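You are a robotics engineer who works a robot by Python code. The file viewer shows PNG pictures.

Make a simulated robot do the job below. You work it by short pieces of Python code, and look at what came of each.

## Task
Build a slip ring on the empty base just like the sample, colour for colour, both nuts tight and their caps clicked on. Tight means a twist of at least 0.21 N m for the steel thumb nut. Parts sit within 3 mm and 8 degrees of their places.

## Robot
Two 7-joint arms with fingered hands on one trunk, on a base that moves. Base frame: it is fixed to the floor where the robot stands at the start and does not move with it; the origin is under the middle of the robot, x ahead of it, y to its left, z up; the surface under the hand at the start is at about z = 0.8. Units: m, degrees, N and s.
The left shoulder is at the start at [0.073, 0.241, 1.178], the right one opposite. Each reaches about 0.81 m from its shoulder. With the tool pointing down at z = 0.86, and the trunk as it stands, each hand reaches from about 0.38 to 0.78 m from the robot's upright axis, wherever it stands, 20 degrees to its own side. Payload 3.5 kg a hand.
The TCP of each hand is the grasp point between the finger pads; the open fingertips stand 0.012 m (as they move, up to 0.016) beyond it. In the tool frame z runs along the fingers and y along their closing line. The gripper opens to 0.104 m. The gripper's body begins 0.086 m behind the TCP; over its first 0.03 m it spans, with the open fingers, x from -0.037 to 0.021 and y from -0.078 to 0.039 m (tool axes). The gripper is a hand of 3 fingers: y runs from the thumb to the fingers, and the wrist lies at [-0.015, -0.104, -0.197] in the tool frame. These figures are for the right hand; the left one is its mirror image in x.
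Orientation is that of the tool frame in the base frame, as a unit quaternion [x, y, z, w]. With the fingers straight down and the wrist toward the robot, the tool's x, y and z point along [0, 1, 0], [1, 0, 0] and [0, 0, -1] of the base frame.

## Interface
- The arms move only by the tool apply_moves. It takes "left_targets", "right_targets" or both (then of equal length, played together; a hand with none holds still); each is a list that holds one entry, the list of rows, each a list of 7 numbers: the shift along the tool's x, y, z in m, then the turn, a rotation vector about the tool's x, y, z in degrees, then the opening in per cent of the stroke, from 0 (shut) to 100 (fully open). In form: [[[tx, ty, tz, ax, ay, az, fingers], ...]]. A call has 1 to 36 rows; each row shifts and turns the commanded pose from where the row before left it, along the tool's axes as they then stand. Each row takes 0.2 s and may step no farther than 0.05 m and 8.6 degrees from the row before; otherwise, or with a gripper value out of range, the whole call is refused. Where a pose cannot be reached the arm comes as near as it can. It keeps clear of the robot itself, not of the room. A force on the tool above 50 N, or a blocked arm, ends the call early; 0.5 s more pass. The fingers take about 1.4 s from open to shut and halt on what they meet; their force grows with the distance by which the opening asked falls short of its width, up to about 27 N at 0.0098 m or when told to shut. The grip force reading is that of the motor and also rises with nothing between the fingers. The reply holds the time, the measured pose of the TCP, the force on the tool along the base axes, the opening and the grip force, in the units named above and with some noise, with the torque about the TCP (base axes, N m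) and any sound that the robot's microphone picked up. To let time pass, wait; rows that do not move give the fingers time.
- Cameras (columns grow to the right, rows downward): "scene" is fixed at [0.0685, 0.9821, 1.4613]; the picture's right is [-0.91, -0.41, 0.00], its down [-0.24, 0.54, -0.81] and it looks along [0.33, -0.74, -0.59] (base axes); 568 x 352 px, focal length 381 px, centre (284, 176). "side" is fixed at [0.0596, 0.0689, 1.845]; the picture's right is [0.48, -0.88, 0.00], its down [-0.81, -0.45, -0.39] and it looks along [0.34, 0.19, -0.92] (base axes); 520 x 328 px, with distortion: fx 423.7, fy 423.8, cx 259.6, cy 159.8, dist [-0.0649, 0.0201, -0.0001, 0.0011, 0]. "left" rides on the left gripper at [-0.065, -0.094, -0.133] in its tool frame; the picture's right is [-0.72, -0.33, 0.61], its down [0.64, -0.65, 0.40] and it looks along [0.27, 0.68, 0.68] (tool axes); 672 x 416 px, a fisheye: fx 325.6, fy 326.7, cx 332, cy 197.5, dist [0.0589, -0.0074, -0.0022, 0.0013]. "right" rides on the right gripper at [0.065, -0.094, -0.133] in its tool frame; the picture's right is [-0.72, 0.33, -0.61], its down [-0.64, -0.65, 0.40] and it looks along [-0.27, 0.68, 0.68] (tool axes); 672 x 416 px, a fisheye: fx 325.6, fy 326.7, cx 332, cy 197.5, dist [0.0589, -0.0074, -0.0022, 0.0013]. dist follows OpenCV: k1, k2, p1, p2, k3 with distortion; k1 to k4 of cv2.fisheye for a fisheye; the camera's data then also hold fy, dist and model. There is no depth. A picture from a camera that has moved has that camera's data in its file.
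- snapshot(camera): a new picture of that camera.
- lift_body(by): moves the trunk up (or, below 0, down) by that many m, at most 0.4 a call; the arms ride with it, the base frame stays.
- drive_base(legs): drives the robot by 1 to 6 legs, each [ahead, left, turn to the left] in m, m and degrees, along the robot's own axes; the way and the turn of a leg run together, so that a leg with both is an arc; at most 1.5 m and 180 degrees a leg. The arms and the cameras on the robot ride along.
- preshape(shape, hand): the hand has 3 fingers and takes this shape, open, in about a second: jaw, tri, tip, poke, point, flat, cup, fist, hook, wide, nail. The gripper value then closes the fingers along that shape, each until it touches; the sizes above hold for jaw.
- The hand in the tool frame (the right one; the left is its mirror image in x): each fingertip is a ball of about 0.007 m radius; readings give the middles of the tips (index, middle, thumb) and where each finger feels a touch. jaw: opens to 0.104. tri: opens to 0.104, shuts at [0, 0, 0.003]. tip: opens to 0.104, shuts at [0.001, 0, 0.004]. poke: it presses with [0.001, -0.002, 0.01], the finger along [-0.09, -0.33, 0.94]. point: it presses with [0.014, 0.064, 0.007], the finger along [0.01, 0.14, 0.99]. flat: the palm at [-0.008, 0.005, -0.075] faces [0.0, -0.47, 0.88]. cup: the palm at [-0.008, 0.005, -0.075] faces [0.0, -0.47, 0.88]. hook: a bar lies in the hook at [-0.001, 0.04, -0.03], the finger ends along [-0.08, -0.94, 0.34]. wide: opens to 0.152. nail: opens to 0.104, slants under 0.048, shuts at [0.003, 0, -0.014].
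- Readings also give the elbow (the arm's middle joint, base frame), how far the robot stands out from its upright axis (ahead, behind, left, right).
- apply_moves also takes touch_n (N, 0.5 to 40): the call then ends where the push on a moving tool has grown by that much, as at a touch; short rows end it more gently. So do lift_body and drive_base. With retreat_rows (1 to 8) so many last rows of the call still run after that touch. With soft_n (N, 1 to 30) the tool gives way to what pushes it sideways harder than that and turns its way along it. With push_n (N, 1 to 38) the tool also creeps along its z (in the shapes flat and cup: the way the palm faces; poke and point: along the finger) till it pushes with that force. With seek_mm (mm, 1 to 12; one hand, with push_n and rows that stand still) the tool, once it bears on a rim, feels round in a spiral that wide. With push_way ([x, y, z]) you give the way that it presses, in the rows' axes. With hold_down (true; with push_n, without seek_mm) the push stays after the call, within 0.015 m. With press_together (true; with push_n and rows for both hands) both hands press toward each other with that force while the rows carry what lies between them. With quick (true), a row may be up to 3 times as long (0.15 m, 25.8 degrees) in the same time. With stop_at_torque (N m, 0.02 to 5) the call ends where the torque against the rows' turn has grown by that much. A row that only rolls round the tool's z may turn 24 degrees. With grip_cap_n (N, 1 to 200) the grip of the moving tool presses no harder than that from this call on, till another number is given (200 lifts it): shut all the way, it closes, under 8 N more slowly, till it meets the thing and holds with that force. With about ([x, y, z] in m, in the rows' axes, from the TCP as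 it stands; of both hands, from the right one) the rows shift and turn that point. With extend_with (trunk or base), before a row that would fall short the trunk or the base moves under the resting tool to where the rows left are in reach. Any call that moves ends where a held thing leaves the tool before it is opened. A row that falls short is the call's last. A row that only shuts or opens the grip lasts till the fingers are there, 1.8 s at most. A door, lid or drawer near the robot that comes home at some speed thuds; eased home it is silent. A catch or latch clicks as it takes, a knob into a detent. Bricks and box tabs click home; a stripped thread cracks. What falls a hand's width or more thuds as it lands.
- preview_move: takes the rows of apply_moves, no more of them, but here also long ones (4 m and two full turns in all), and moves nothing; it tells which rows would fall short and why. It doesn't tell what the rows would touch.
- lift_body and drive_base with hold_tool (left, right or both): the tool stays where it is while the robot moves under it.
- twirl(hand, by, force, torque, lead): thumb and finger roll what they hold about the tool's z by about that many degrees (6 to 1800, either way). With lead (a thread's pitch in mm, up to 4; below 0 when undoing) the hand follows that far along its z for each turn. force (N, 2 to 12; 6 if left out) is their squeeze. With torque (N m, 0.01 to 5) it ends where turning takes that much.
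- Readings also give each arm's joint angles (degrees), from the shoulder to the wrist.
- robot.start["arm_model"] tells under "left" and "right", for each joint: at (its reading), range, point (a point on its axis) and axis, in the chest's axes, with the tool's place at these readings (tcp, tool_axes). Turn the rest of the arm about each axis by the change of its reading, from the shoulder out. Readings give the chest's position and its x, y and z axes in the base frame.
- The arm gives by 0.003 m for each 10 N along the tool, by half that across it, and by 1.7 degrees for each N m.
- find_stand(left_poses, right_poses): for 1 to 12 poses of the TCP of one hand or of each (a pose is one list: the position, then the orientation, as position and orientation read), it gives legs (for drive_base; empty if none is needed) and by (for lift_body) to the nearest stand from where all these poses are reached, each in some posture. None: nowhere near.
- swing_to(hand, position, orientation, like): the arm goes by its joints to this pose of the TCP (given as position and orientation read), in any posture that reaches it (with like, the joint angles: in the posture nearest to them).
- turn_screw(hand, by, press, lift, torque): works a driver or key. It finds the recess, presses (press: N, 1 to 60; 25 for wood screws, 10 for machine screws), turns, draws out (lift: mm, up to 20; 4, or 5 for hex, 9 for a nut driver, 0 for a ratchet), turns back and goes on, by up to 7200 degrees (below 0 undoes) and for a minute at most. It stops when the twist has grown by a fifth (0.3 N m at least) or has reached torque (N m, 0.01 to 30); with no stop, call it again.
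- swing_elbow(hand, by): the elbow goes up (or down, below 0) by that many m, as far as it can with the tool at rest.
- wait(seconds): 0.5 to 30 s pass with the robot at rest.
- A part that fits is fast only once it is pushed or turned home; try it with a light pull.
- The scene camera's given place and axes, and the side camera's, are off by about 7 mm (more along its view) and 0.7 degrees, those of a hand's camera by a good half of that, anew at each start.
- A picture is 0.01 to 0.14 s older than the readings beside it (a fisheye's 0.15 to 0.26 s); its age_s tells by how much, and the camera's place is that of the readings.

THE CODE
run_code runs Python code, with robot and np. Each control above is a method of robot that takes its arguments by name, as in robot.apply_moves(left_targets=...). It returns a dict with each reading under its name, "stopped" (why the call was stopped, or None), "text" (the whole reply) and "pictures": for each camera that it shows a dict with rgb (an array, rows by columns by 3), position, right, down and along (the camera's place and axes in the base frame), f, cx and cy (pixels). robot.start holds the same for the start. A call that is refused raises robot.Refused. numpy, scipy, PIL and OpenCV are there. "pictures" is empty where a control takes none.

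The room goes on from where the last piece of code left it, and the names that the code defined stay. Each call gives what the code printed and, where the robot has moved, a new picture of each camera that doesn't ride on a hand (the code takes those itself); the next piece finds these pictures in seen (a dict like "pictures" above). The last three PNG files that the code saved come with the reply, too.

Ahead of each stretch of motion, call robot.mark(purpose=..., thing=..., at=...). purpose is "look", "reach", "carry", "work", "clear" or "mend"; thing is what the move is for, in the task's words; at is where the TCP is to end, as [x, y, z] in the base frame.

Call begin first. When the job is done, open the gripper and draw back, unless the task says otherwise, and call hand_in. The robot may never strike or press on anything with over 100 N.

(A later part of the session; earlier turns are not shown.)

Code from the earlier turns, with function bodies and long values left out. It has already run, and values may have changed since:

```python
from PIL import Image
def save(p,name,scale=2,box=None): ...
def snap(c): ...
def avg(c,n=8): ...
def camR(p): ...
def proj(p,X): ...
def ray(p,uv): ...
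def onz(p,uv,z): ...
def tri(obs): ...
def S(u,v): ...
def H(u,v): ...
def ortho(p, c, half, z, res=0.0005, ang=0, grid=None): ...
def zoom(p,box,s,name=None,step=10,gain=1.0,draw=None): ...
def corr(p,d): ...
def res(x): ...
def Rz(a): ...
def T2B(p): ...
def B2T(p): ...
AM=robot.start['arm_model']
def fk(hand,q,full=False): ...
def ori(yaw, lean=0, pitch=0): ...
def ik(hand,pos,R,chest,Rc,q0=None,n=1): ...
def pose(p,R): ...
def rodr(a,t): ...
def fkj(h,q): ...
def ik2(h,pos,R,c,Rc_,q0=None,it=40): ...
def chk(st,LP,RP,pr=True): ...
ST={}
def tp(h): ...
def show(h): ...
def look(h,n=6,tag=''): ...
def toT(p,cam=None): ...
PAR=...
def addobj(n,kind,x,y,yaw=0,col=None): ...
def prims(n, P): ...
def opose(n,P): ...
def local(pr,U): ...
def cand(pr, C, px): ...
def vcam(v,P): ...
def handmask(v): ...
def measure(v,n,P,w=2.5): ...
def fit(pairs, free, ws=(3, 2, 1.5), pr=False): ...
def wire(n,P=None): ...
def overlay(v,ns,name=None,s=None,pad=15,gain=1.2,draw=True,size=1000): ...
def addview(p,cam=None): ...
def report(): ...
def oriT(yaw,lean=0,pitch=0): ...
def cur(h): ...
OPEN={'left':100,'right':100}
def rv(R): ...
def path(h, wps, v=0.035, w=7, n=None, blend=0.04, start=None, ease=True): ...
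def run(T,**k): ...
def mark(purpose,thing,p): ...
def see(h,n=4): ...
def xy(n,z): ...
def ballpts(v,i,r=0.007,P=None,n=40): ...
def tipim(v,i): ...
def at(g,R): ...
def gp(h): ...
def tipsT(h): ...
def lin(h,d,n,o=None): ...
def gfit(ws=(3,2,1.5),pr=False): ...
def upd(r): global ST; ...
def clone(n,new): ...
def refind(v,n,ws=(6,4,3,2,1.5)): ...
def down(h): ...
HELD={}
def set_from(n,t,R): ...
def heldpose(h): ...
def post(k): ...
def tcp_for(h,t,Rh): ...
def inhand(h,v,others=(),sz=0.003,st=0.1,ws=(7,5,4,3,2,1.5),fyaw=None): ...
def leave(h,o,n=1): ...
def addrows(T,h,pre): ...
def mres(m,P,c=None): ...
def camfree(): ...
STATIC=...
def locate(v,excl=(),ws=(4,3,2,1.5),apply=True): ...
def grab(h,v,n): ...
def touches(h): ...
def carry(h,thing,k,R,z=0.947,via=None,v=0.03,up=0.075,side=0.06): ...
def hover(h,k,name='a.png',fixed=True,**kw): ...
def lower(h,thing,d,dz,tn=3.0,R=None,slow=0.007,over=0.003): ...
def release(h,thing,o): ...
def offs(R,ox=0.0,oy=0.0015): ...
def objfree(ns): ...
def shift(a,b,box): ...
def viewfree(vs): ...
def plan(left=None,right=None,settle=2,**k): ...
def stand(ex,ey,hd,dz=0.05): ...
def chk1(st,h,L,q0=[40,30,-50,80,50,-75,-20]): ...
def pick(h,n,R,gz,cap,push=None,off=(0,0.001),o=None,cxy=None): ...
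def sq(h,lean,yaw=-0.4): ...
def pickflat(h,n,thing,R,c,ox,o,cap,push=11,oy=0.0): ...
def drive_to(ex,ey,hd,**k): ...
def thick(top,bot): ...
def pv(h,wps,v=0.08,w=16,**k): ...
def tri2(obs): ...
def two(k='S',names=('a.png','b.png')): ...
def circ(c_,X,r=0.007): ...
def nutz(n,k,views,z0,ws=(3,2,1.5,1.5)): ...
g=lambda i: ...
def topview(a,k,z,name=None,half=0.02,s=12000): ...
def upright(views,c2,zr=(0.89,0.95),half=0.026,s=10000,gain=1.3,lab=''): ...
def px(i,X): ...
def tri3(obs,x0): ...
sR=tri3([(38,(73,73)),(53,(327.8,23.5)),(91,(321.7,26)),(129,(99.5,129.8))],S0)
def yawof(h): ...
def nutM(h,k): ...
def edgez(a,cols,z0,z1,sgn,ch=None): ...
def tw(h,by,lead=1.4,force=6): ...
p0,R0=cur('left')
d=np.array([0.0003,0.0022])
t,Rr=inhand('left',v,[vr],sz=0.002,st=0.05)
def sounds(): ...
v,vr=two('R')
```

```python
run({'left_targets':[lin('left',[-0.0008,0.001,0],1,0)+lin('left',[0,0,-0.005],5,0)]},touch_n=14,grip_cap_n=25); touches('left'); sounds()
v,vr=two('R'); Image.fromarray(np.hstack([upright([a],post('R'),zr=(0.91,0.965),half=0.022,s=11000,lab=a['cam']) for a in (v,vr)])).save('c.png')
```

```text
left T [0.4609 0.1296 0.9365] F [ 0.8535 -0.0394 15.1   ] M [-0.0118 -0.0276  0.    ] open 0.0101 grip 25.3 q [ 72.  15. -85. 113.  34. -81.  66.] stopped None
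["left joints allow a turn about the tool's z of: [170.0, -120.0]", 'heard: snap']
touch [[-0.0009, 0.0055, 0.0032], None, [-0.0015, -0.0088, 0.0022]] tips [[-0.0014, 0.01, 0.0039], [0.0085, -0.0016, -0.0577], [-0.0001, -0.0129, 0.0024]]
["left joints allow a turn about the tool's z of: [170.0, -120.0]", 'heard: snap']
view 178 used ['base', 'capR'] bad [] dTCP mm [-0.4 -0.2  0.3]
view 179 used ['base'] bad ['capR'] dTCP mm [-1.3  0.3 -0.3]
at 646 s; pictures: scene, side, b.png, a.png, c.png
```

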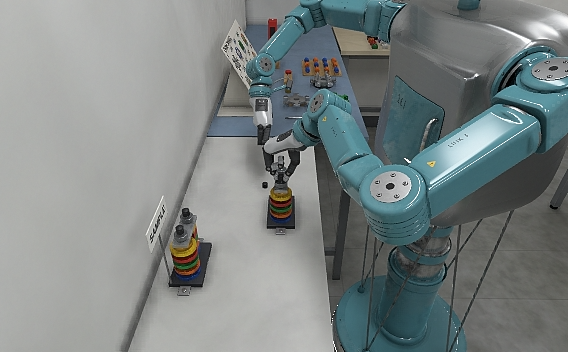

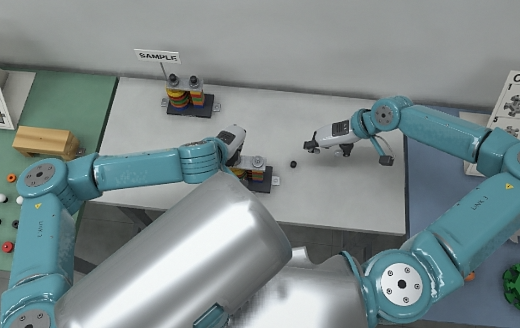

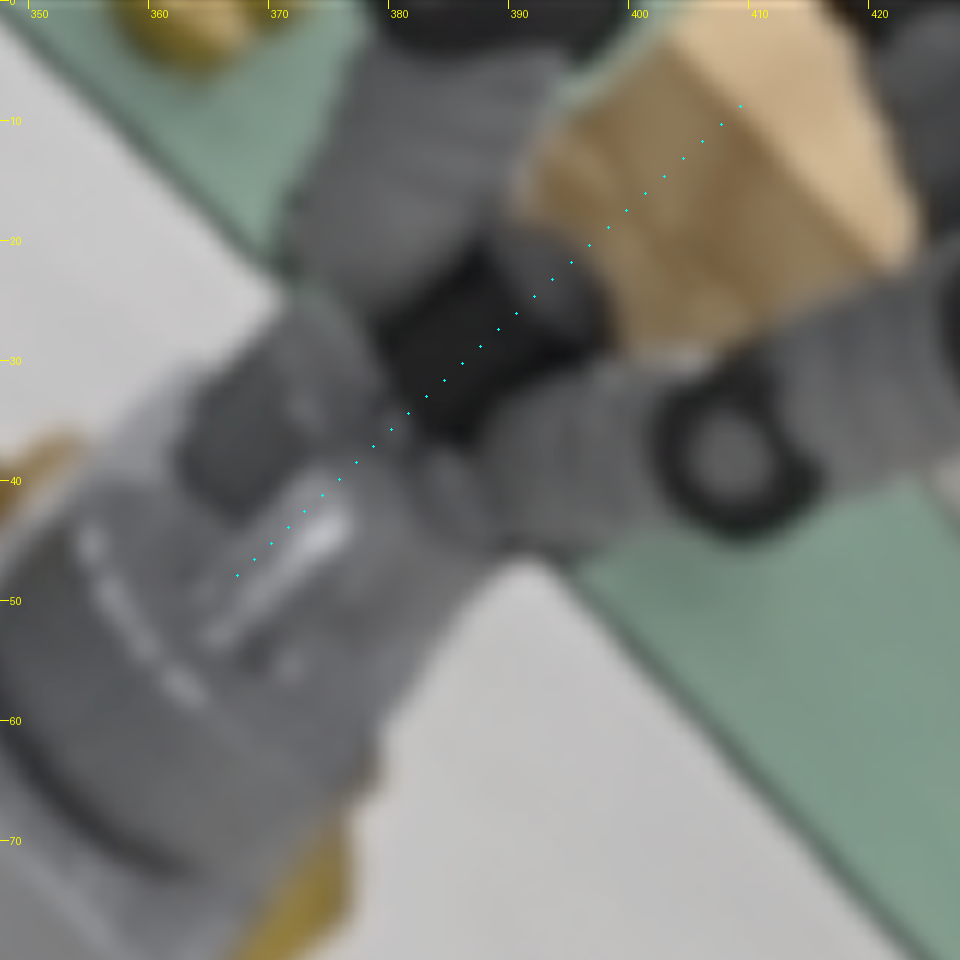

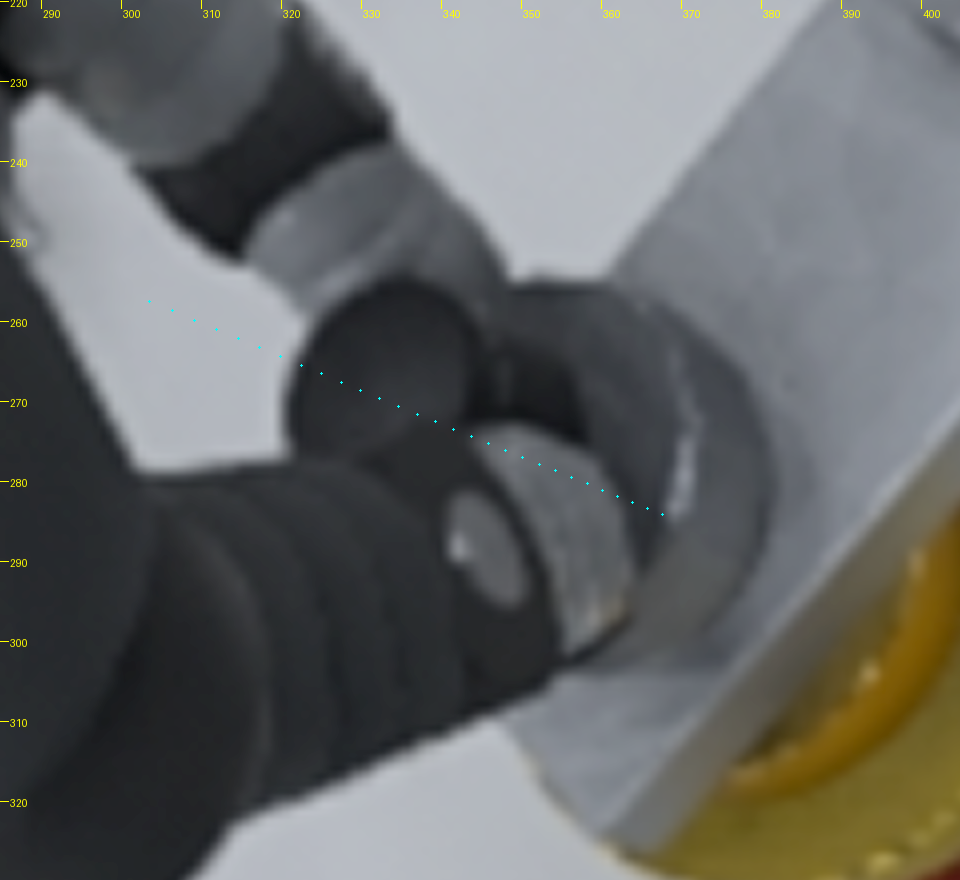

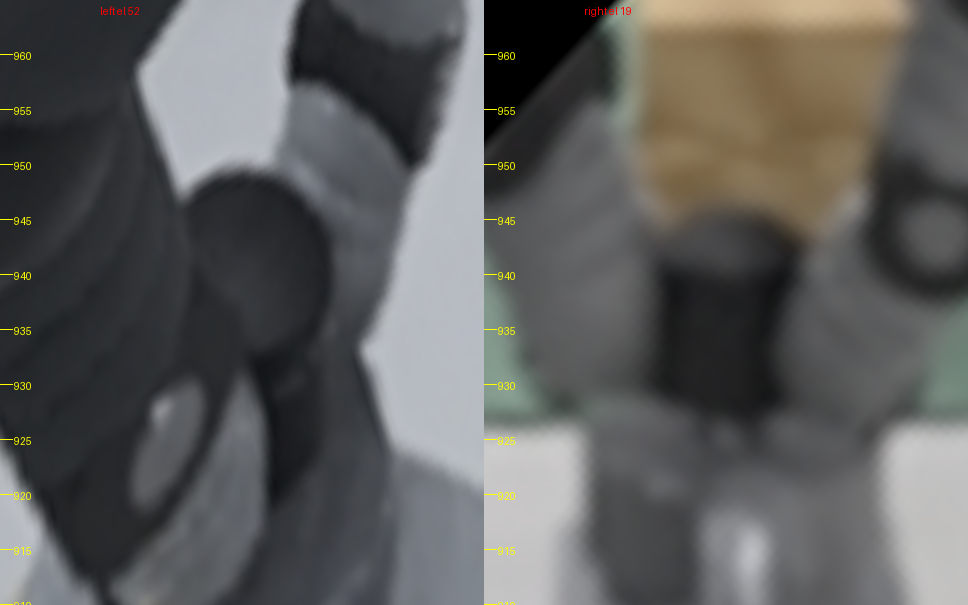

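```python
mark('work','cap',cur('left')[0]+[0,0,0.002])
run({'left_targets':[lin('left',[0,0,0.0075],3,0)+[[0]*7]*2]},grip_cap_n=8); sounds()
if ST['left_contact_force'][2]>-1.5:
    run({'left_targets':[lin('left',[0,0,0.004],5,0)+[[0]*7]*2]},touch_n=min(5,max(1.5,ST['left_contact_force'][2]+2.0))); sounds()
print(ST.get('left_mean force'))
v,vr=two('R'); Image.fromarray(np.hstack([upright([a],post('R'),zr=(0.91,0.965),half=0.022,s=11000,lab=a['cam']) for a in (v,vr)])).save('c.png')
```

```text
left T [0.4619 0.1304 0.9383] F [-0.1182 -1.7989  2.8   ] M [-0.021  -0.0236 -0.01  ] open 0.0107 grip 8.4 q [ 72.  15. -85. 113.  34. -81.  65.] stopped None
["left joints allow a turn about the tool's z of: [170.0, -120.0]"]
["left joints allow a turn about the tool's z of: [170.0, -120.0]"]
left T [0.4606 0.1307 0.9396] F [ 1.418  -2.7837 -2.1   ] M [-0.0158 -0.0368 -0.03  ] open 0.0091 grip 8.1 q [ 72.  15. -84. 113.  34. -82.  65.] stopped None
["left joints allow a turn about the tool's z of: [180.0, -120.0]"]
["left joints allow a turn about the tool's z of: [180.0, -120.0]"]
[2.29, -1.27, -2.73]
view 180 used ['base', 'capR'] bad [] dTCP mm [-1.1  0.1 -0.4]
view 181 used ['base'] bad ['capR'] dTCP mm [-0.2  0.1 -0.2]
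at 649 s; pictures: scene, side, b.png, a.png, c.png
```

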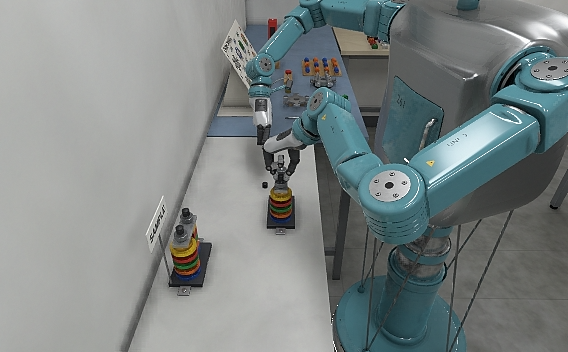

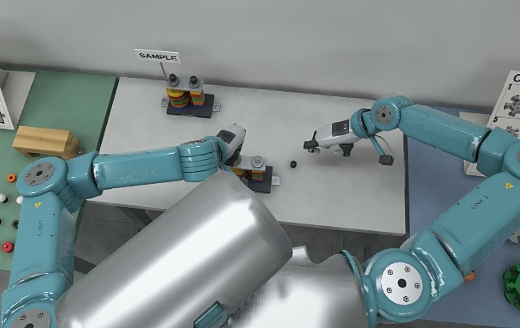

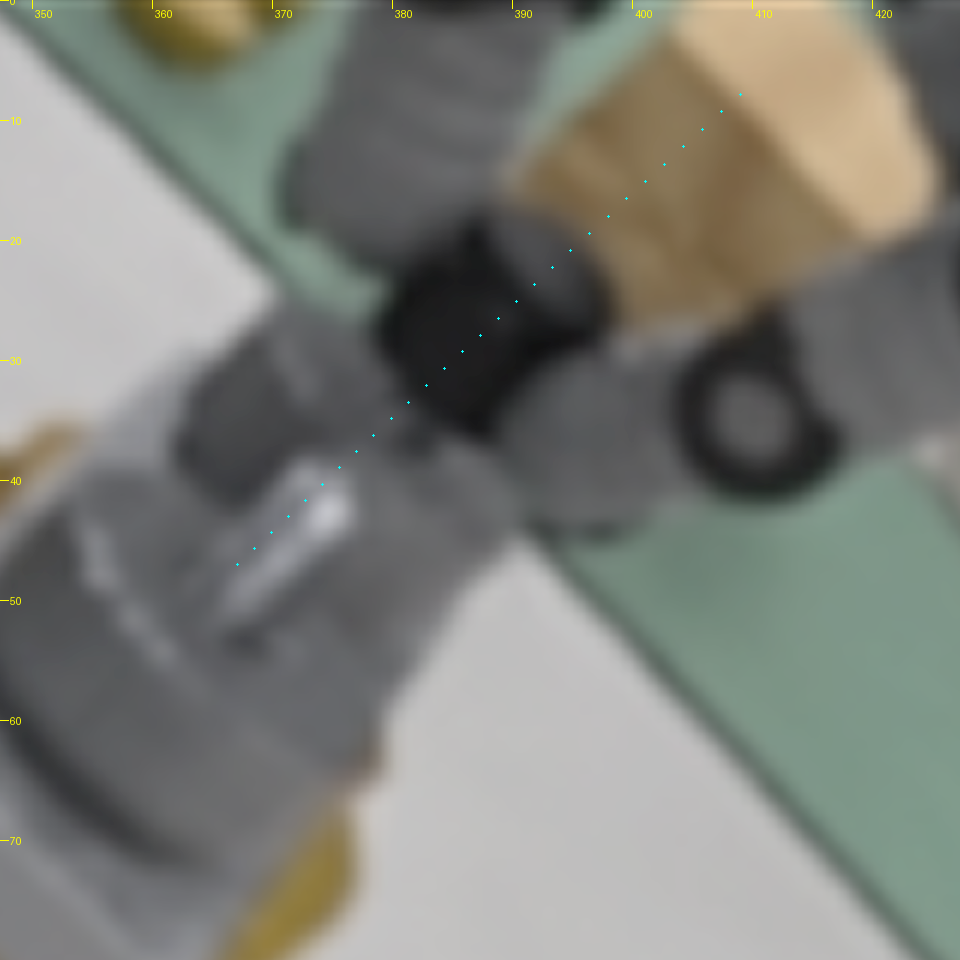

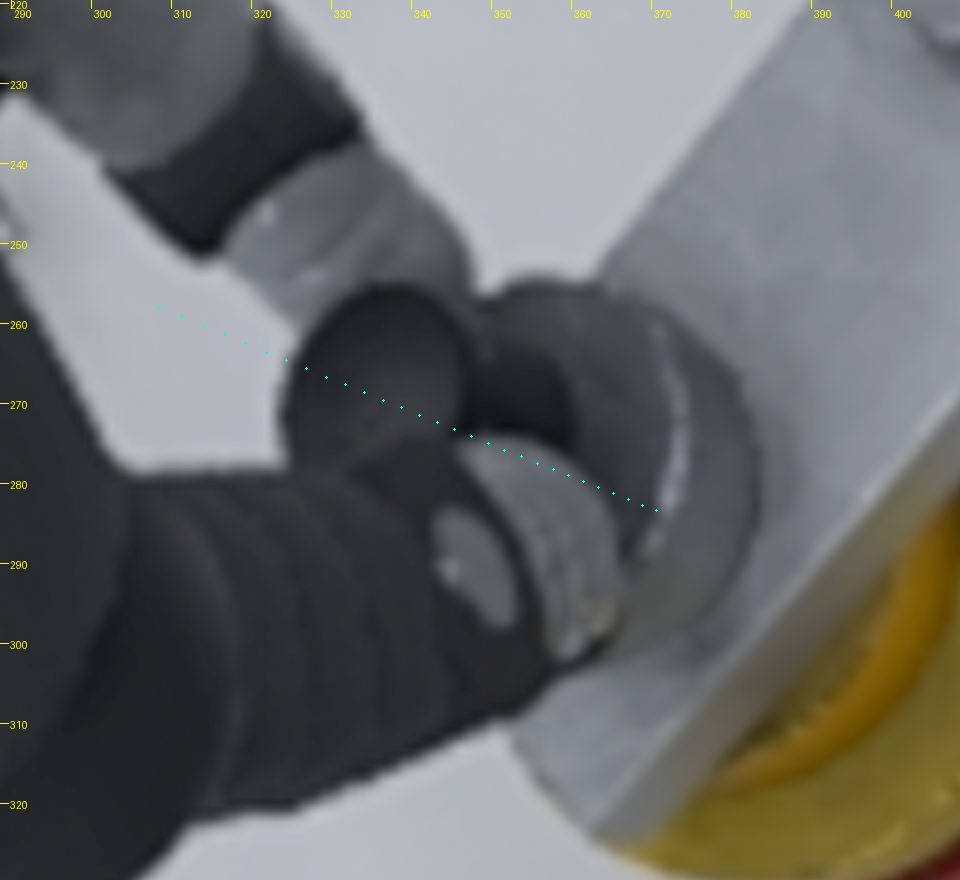

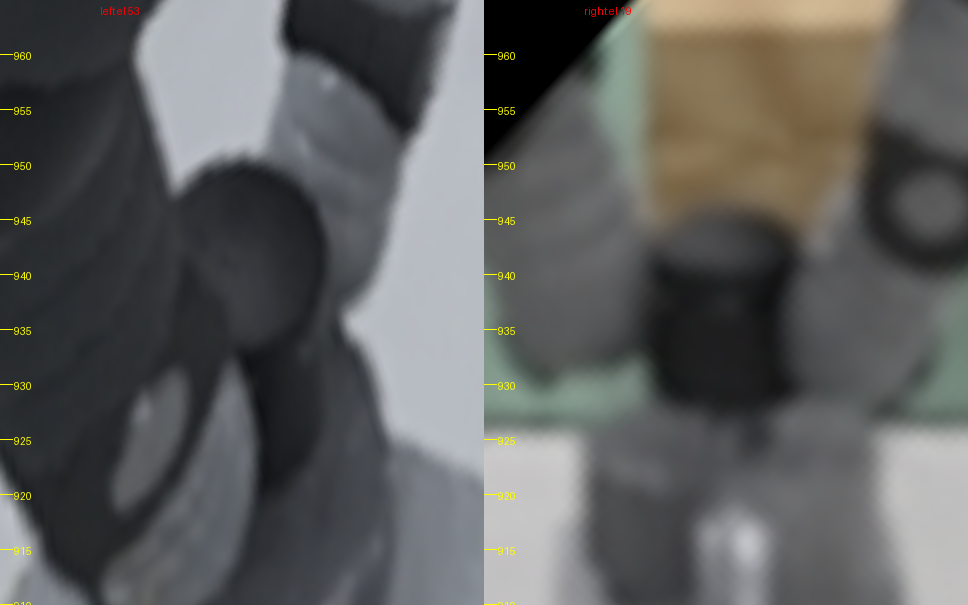

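```python
p0,R0=cur('left'); mark('clear','cap',np.array([0.46,0.28,0.955]))
run({'left_targets':[[[0,0,0,0,0,0,30]]]}); sounds()
RC=oriT(75,0); c=np.array([0.5068,-0.012]); tr=at([*c,0.836],RC); mark('reach','second cap',tr)
upd(robot.preshape(shape='tip',hand='right')); OPEN['right']=100
p0,R0=cur('left')
T=plan(left=[(p0+[0,0.002,0.028],None,32),(np.array([0.46,0.21,0.972]),oriT(-45,0),36),(np.array([0.46,0.28,0.955]),oriT(-70,0),40)],
       right=[(tr+[0.001,-0.022,0.035],RC,34),(tr,RC,30)],v=0.025); t_=robot.preview_move(**T)['text']; print(len(T['left_targets'][0]),t_)
if 'fall short' not in t_:
    run(T); v=see('right',6); locate(v,['capR']); c,_=refind(v,'capR'); overlay(v,['tmp'],'a.png',pad=50); print(tipsT('right'),cur('right')[0])
    vl=see('left',8); vl['skip']={'base':(1,2,3,4)}; locate(vl); Image.fromarray(vl['rgb']).save('b.png')
    Image.fromarray(np.hstack([upright([vl],post('R'),zr=(0.90,0.955),half=0.022,s=11000),upright([g(53),g(65)],sR[0][:2],zr=(0.90,0.955),half=0.022,s=11000)])).save('c.png')
```

```text
left T [0.4614 0.1317 0.9392] F [0.2495 0.3283 0.1   ] M [0.0223 0.0013 0.05  ] open 0.032 grip 0.1 q [ 72.  15. -84. 113.  35. -82.  65.] stopped None
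["left joints allow a turn about the tool's z of: [180.0, -120.0]"]
["left joints allow a turn about the tool's z of: [180.0, -120.0]"]
13 every row is in reach
left fingertips at the last pose, as now bent (base frame): [[0.328, 0.422, 0.953], [0.316, 0.446, 1.004], [0.296, 0.456, 0.954]]
right fingertips at the last pose, as now bent (base frame): [[0.461, 0.246, 0.838], [0.48, 0.187, 0.887], [0.479, 0.131, 0.839]]
left T [0.4612 0.2804 0.9577] F [ 0.5121  0.4333 -0.4   ] M [ 0.0263  0.0105 -0.02  ] open 0.0405 grip 0.0 q [ 77.  41. -78. 101.  94. -59. -31.] stopped None
right T [ 0.5076 -0.0104  0.8406] F [-0.0525 -0.6303 -0.3   ] M [-0.0039  0.067   0.02  ] open 0.0324 grip 0.0 q [  90.   57. -121.  109.   79.  -20.   -8.] stopped None
["left joints allow a turn about the tool's z of: [150.0, -180.0]", "right joints allow a turn about the tool's z of: [0.0, 0.0]"]
view 182 used ['base'] bad [] dTCP mm [-1.4  0.  -0.5]
capR seen at [ 0.5071 -0.0126] shift mm [ 0.3 -0.6] yaw 0.0 n 26 res 0.10
[[ 0.5117  0.012   0.8359]
 [ 0.5143 -0.0167  0.8868]
 [ 0.5007 -0.0329  0.8374]] [ 0.5062 -0.0104  0.8401]
view 183 used ['base'] bad [] dTCP mm [-0.5 -0.8  0.4]
at 655 s; pictures: scene, side, a.png, b.png, c.png
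```

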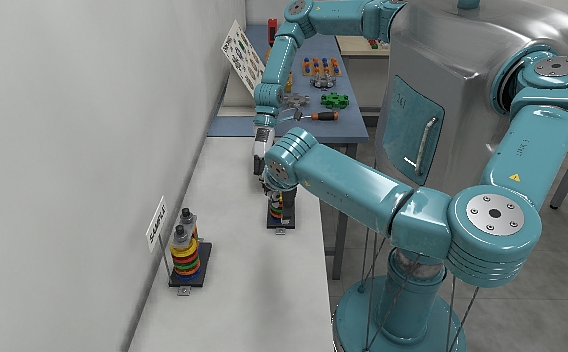

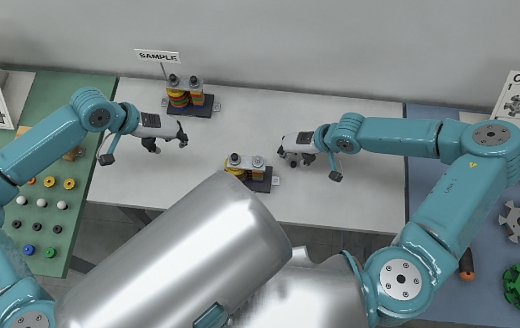

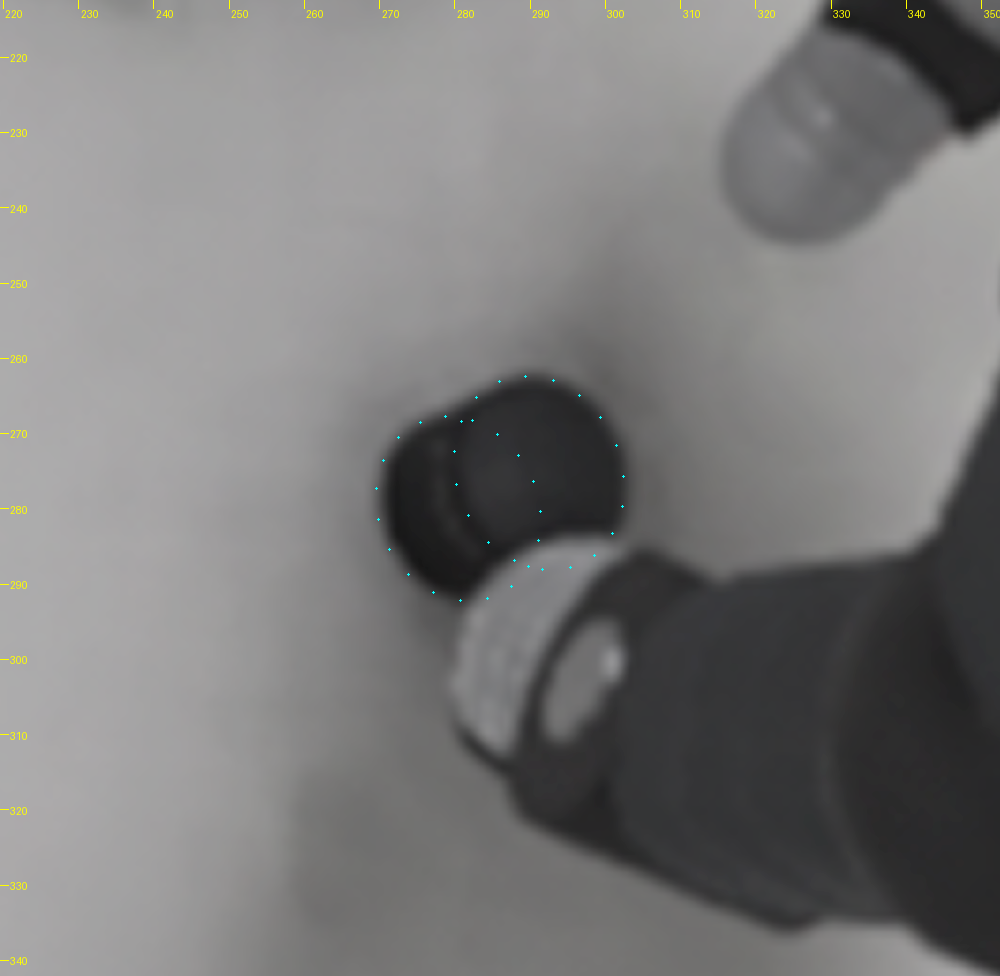

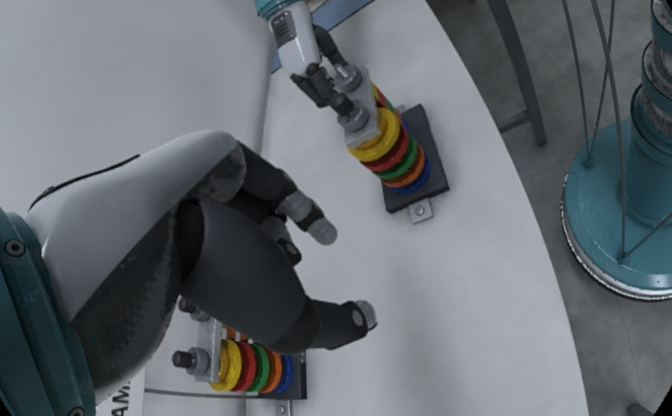

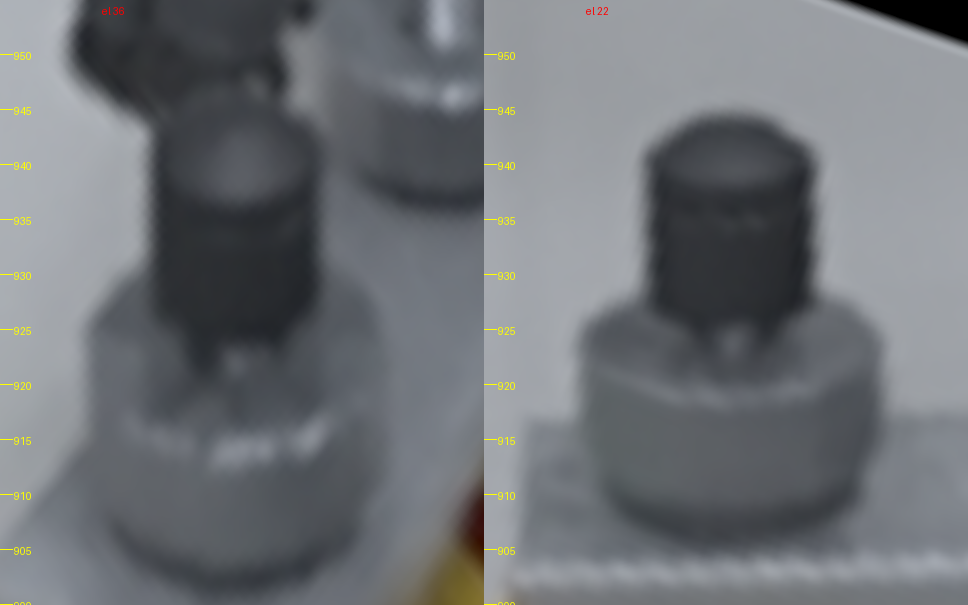

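```python
print([ (j['range']) for j in AM['right']['joints']] if isinstance(AM['right'],dict) and 'joints' in AM['right'] else AM['right'])
PAR['capR.x'],PAR['capR.y']=c
for yw_ in (75,85,95,60):
    Rx=oriT(yw_,0); tg=at(np.r_[c+offs(Rx,0.0,0.0005),0.8085],Rx)
    print(yw_,pv('right',[(tg,Rx,26)],v=0.006,w=5))
    print('  ',pv('right',[(tg,Rx,26),(tg+[0,0,0.04],Rx,0),(np.array([0.495,0.005,0.93]),Rx,0),(np.r_[post('S')+[0.01,-0.025],0.972],Rx,0),(np.r_[post('S'),0.958],Rx,0),(np.r_[post('S'),0.93],Rx,0)],v=0.02,w=5))
```

```text
{'at': [105.33, -0.56, -63.05, 93.41, 58.09, -115.17, 79.26], 'range': [[-66.0, 170.0], [-23.0, 147.0], [-147.0, 147.0], [2.0, 144.0], [-164.0, 164.0], [-115.0, 115.0], [-172.0, 172.0]], 'point': [[0.02, -0.1735, 0.0], [0.02, -0.2405, 0.0], [0.1073, -0.2396, 0.0239], [0.3072, -0.212, 0.0922], [0.3181, -0.131, 0.1378], [0.283, 0.0374, 0.217], [0.3223, 0.0374, 0.1784]], 'axis': [[0.0, -1.0, 0.0], [0.2644, 0.0, -0.9644], [0.9644, 0.0097, 0.2644], [-0.2314, -0.4531, 0.8609], [-0.1853, 0.8892, 0.4182], [0.6884, -0.1863, 0.701], [0.7135, 0.0, -0.7006]], 'slides': [False, False, False, False, False, False, False], 'tcp': [0.4156, 0.0525, 0.0374], 'tool_axes': [[0.0, 1.0, 0.0], [0.989, 0.0, 0.1482], [0.1482, 0.0, -0.989]]}
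75 every row is in reach
   every row is in reach
85 every row is in reach
   every row is in reach
95 every row is in reach
   every row is in reach
60 every row is in reach
   every row is in reach
at 655 s; pictures: scene, side
```

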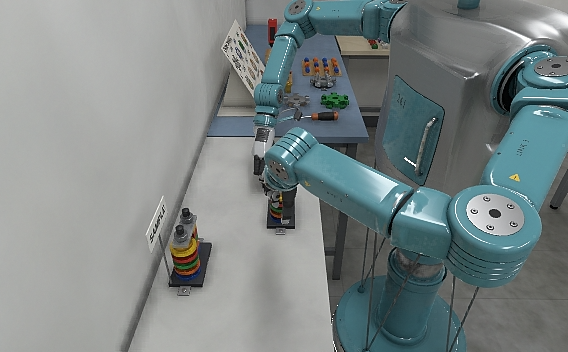

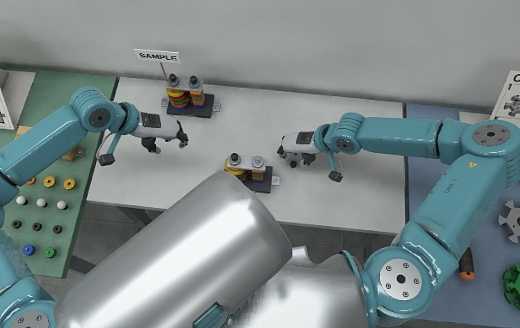

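```python
RC=oriT(75,0); tg=at(np.r_[c+offs(RC,0.0,0.0005),0.8086],RC); p0=cur('right')[0]; mark('reach','second cap',tg)
run({'right_targets':[path('right',[(np.r_[tg[:2],p0[2]-0.012],RC,28),(tg,RC,26)],v=0.007,blend=0.003)[0]+[[0]*6+[26]]*2]})
v=see('right',4); locate(v,['capR']); c2,_=refind(v,'capR'); p0,R0=cur('right'); e=R0.T@(np.r_[c2,0.809]-p0); tp_=np.array(ST['right_fingertips']); print(e,tp_)
ex_=e[0]-0.0004
fix=[[float(ex_),0,0,0,0,0,26]] if abs(ex_)>0.0009 else []
run({'right_targets':[fix+[[0]*7]*3]},grip_cap_n=8); touches('right')
v=see('right',4); locate(v,['capR']); PAR['capR.x'],PAR['capR.y']=c2; grab('right',v,'capR'); overlay(v,['hright'],'a.png',pad=40)
```

```text
right T [ 0.5095 -0.0122  0.8125] F [ 0.1707  0.1444 -0.5   ] M [0.0118 0.0276 0.04  ] open 0.029 grip 0.1 q [  86.   56. -121.  105.   75.  -17.   -6.] stopped None
["right joints allow a turn about the tool's z of: [0.0, 0.0]"]
view 184 used ['base'] bad [] dTCP mm [-1.7  0.5 -0.2]
capR seen at [ 0.5072 -0.0126] shift mm [0.1 0.1] yaw 0.0 n 32 res 0.18
[ 0.0004 -0.0011  0.0033] [[-0.0001  0.0212  0.0029]
 [-0.0092 -0.0041 -0.0467]
 [ 0.0003 -0.0223  0.0031]]
right T [ 0.5096 -0.0122  0.8127] F [ 0.5909 -0.906   0.3   ] M [ 0.    0.   -0.01] open 0.0136 grip 7.8 q [  86.   56. -121.  105.   75.  -17.   -6.] stopped None
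["right joints allow a turn about the tool's z of: [0.0, 0.0]"]
touch [[0.0013, 0.006, 0.0024], None, [0.0003, -0.0096, 0.0019]] tips [[0.0008, 0.0111, 0.004], [-0.0092, -0.0031, -0.0538], [0.0004, -0.0154, 0.002]]
view 185 used ['base'] bad [] dTCP mm [-1.7  0.4 -0.3]
capR seen at [ 0.5068 -0.0152] shift mm [-0.3 -2.6] yaw 0.0 n 13 res 0.07
in hand [ 0.0002 -0.0035  0.0118]
at 658 s; pictures: scene, side, a.png
```

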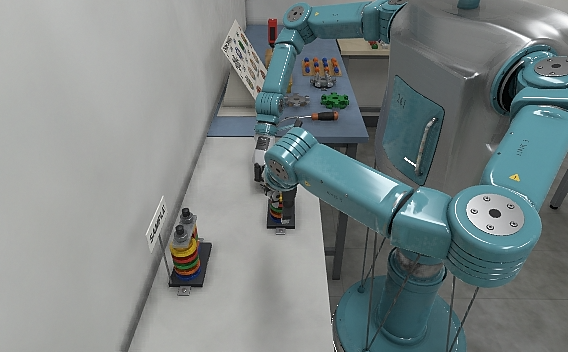

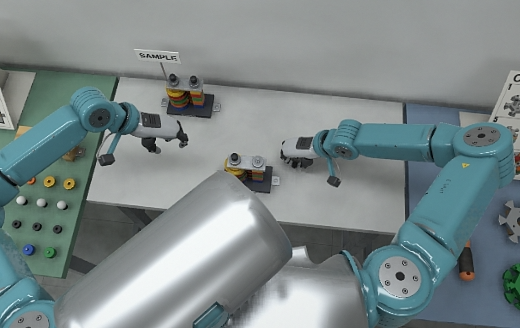

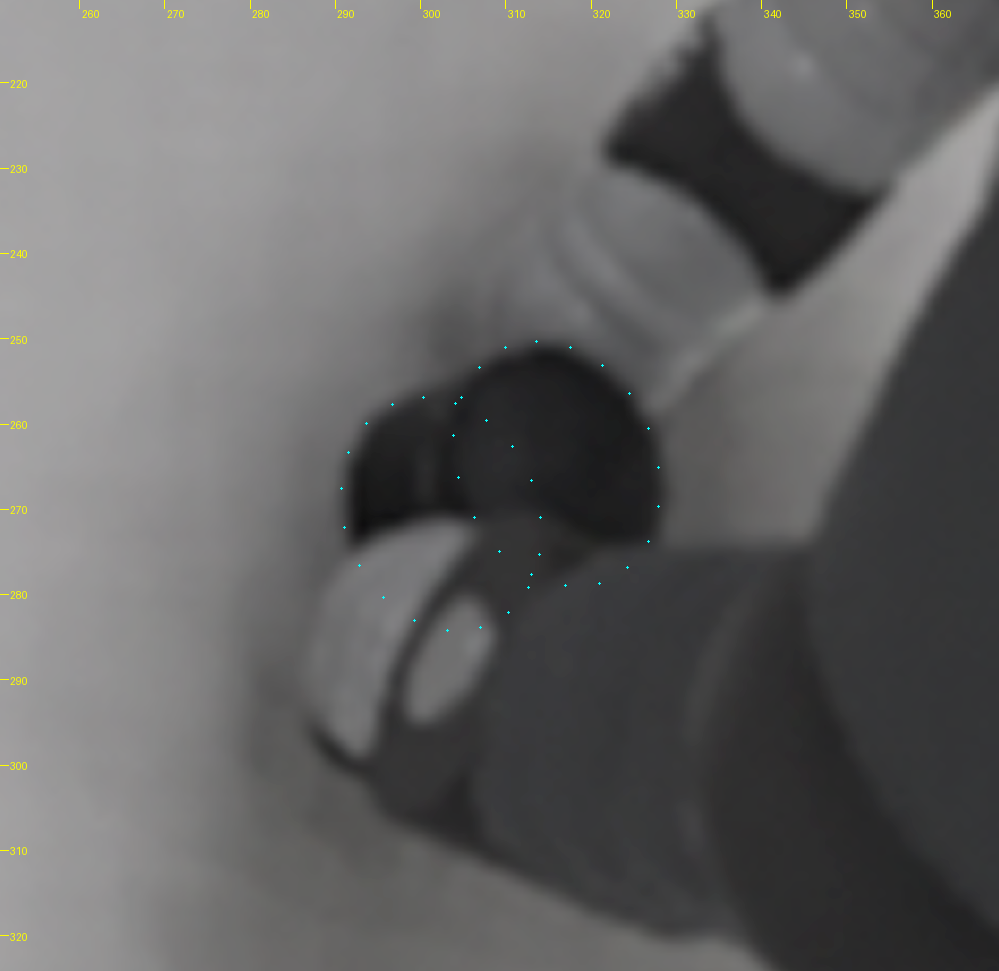

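```python
p0,R0=cur('right'); STATIC[:]=['base']; RC2=oriT(70,0)
tgt=tcp_for('right',[*post('S'),0.9445],RC2); print(tgt)
wps=[(p0+[0,0,0.04],None,0),(np.array([0.497,0.004,0.935]),RC2,0),(tgt+[0.012,-0.026,0.014],RC2,0),(tgt,RC2,0)]
T=plan(right=wps,v=0.026); t_=robot.preview_move(**T)['text']; print(len(T['right_targets'][0]),t_)
def both(k,zr=(0.91,0.965)):
    vl=see('left',6); vl['skip']={'base':(1,2,3,4)}; locate(vl); vr=see('right',6); vr['skip']={'base':(1,2,3,4)}; locate(vr)
    Image.fromarray(np.hstack([upright([a],post(k),zr=zr,half=0.022,s=11000,lab=a['cam']) for a in (vl,vr)])).save('c.png'); return vl,vr
if 'fall short' not in t_:
    mark('carry','second cap',tgt); run(T); touches('right')
    vl,vr=both('S'); t,Rr=inhand('right',vr,[vl],sz=0.002,st=0.05); print(((post('S')-t[:2])*1000).round(1),HELD['right'][0])
    for a in (vl,vr):
        d_=post('S')-vcam(a,PAR)['position'][:2]; d_/=np.linalg.norm(d_); print(a['cam'],'picture right =',np.array([d_[1],-d_[0]]))
```

```text
[0.4597 0.0799 0.9563]
13 every row is in reach
right fingertips at the last pose, as now bent (base frame): [[0.391, 0.265, 0.953], [0.402, 0.252, 1.011], [0.393, 0.239, 0.955]]
right T [0.4603 0.0782 0.9559] F [ 0.105  -0.2626 -0.1   ] M [-0.0039 -0.0092 -0.01  ] open 0.0136 grip 8.0 q [ 100.   50. -111.  127.   60.  -42.   35.] stopped None
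["right joints allow a turn about the tool's z of: [130.0, -200.0]"]
touch [[0.0014, 0.006, 0.0027], None, [0.0008, -0.0097, 0.0014]] tips [[0.0008, 0.0111, 0.004], [-0.0078, -0.0023, -0.0591], [0.0015, -0.015, 0.0012]]
view 186 used ['base'] bad [] dTCP mm [-0.4 -0.6  0.3]
view 187 used ['base'] bad [] dTCP mm [-1.4  1.1 -0.1]
held [0.458  0.0766 0.9438] tilt/yaw [-0.3  1.3 -5.3] sd [0.3, 0.3, 0.3, 40.9, 37.5] [(11, 0.14), (21, 0.29)]
[0.4 0. ] [-0.0001 -0.0028  0.012 ]
left picture right = [-0.9419 -0.3358]
right picture right = [ 0.5834 -0.8122]
at 661 s; pictures: scene, side, c.png
```

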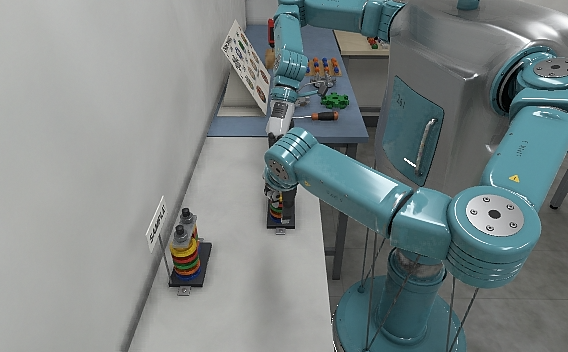

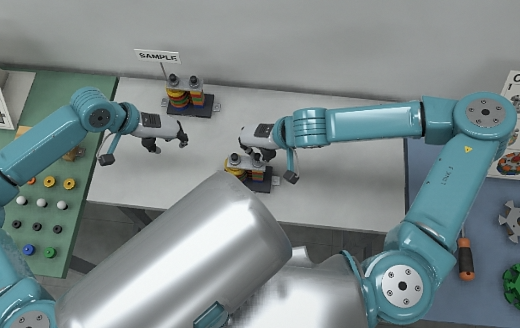

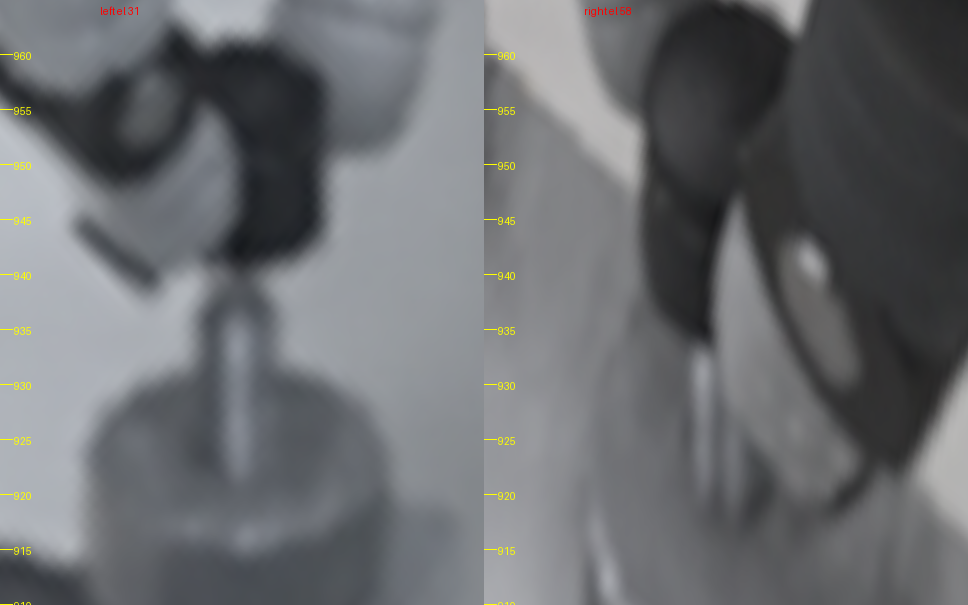

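```python
mark('work','second cap',cur('right')[0]+[0.0006,-0.0003,-0.015])
run({'right_targets':[lin('right',[0.0005,-0.0003,-0.003],1)+lin('right',[0,0,-0.013],9)]},touch_n=4); touches('right'); sounds(); print(heldpose('right')[0])
vl,vr=both('S')
```

```text
right T [0.4605 0.0794 0.9415] F [ 1.0504 -0.3414  0.6   ] M [ 0.0328 -0.0249 -0.05  ] open 0.0136 grip 8.4 q [  98.   50. -111.  127.   57.  -41.   36.] stopped None
["right joints allow a turn about the tool's z of: [130.0, -10.0]"]
touch [[0.0001, 0.0057, 0.0032], None, [0.0015, -0.0091, 0.0017]] tips [[0.0008, 0.0111, 0.004], [-0.0078, -0.0023, -0.0591], [0.0015, -0.015, 0.0012]]
["right joints allow a turn about the tool's z of: [130.0, -10.0]"]
[0.4596 0.0767 0.9295]
view 188 used ['base'] bad [] dTCP mm [-0.4 -0.7  0.4]
view 189 used ['base'] bad [] dTCP mm [-0.5  1.1  0.2]
at 663 s; pictures: scene, side, c.png
```

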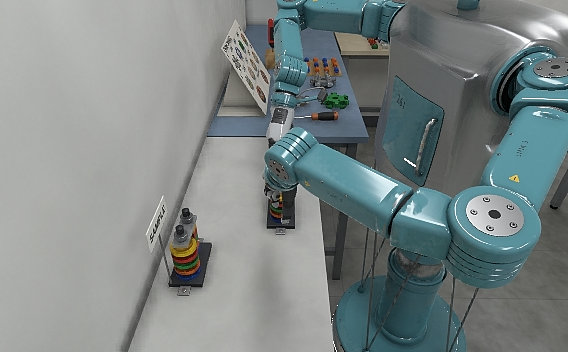

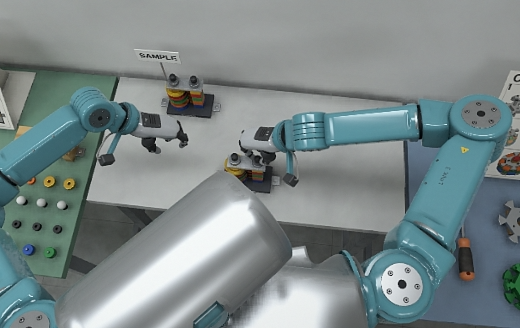

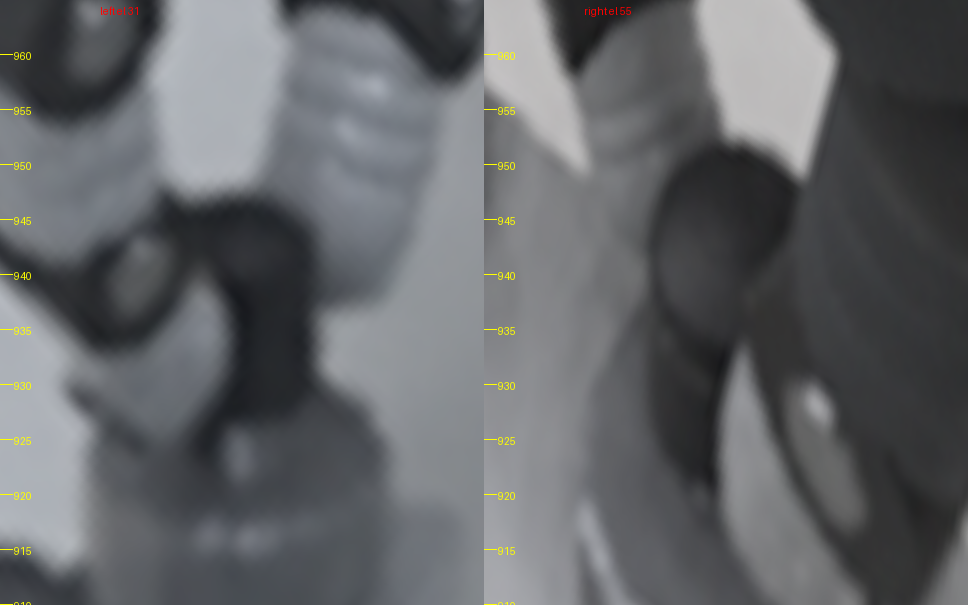

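```python
run({'right_targets':[lin('right',[-0.0004,0,-0.001],1,0)+[[0]*7]+lin('right',[0,0,-0.010],8,0)]},touch_n=16,grip_cap_n=24); touches('right')
vl,vr=both('S')
```

```text
right T [0.4615 0.0796 0.9387] F [-0.4334 -1.7726 13.9   ] M [-0.0118 -0.0276  0.01  ] open 0.0103 grip 24.0 q [  97.   50. -111.  126.   56.  -40.   36.] stopped None
["right joints allow a turn about the tool's z of: [130.0, -10.0]", 'heard: snap']
touch [[0.0004, 0.0064, 0.0031], None, [0.0009, -0.009, 0.0019]] tips [[0.0008, 0.0085, 0.0028], [-0.0078, -0.0023, -0.0591], [0.0002, -0.0137, 0.0022]]
view 190 used ['base'] bad [] dTCP mm [-1.6 -1.2  0.1]
view 191 used ['base'] bad [] dTCP mm [-0.7  0.6 -0.1]
at 666 s; pictures: scene, side, c.png
```

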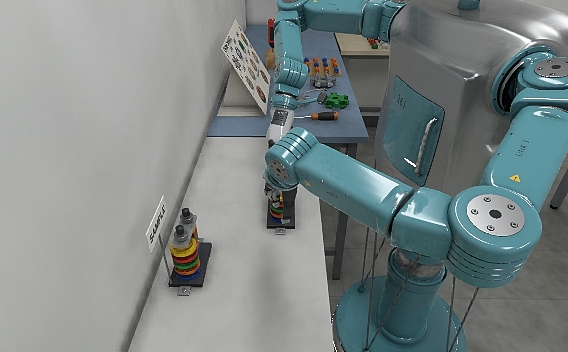

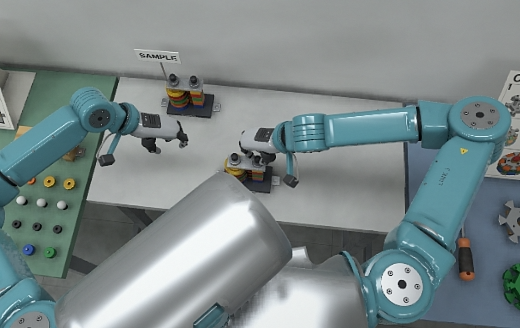

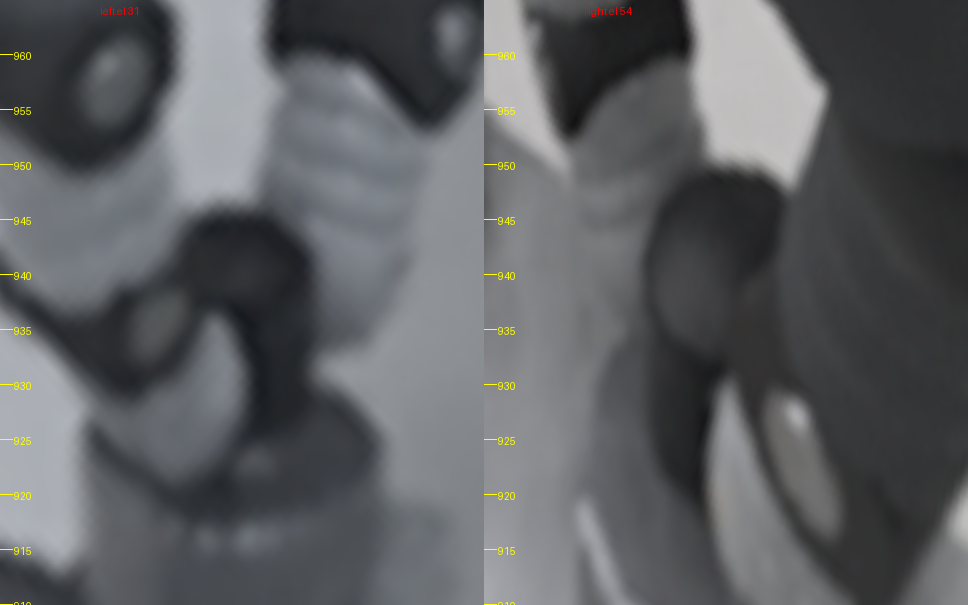

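```python
mark('work','second cap',cur('right')[0]+[0,0,0.003])
run({'right_targets':[lin('right',[0,0,0.0075],3,0)+lin('right',[0,0,0.0025],3,0)+[[0]*7]*2]},grip_cap_n=8); print(ST.get('right_mean force'))
if ST['right_mean force'][2]>-1.3:
    run({'right_targets':[lin('right',[0,0,0.002],3,0)+[[0]*7]*2]}); print(ST.get('right_mean force'))
vl,vr=both('S')
```

```text
right T [0.4606 0.078  0.9399] F [ 1.6413  0.2757 -1.9   ] M [ 0.0013 -0.0223  0.02  ] open 0.0108 grip 8.3 q [  97.   50. -111.  127.   57.  -41.   36.] stopped None
["right joints allow a turn about the tool's z of: [130.0, -10.0]"]
[1.21, 1.02, -2.16]
view 192 used ['base'] bad [] dTCP mm [-1.  -1.3  0.5]
view 193 used ['base'] bad [] dTCP mm [-1.5 -0.1 -0.7]
at 667 s; pictures: scene, side, c.png
```

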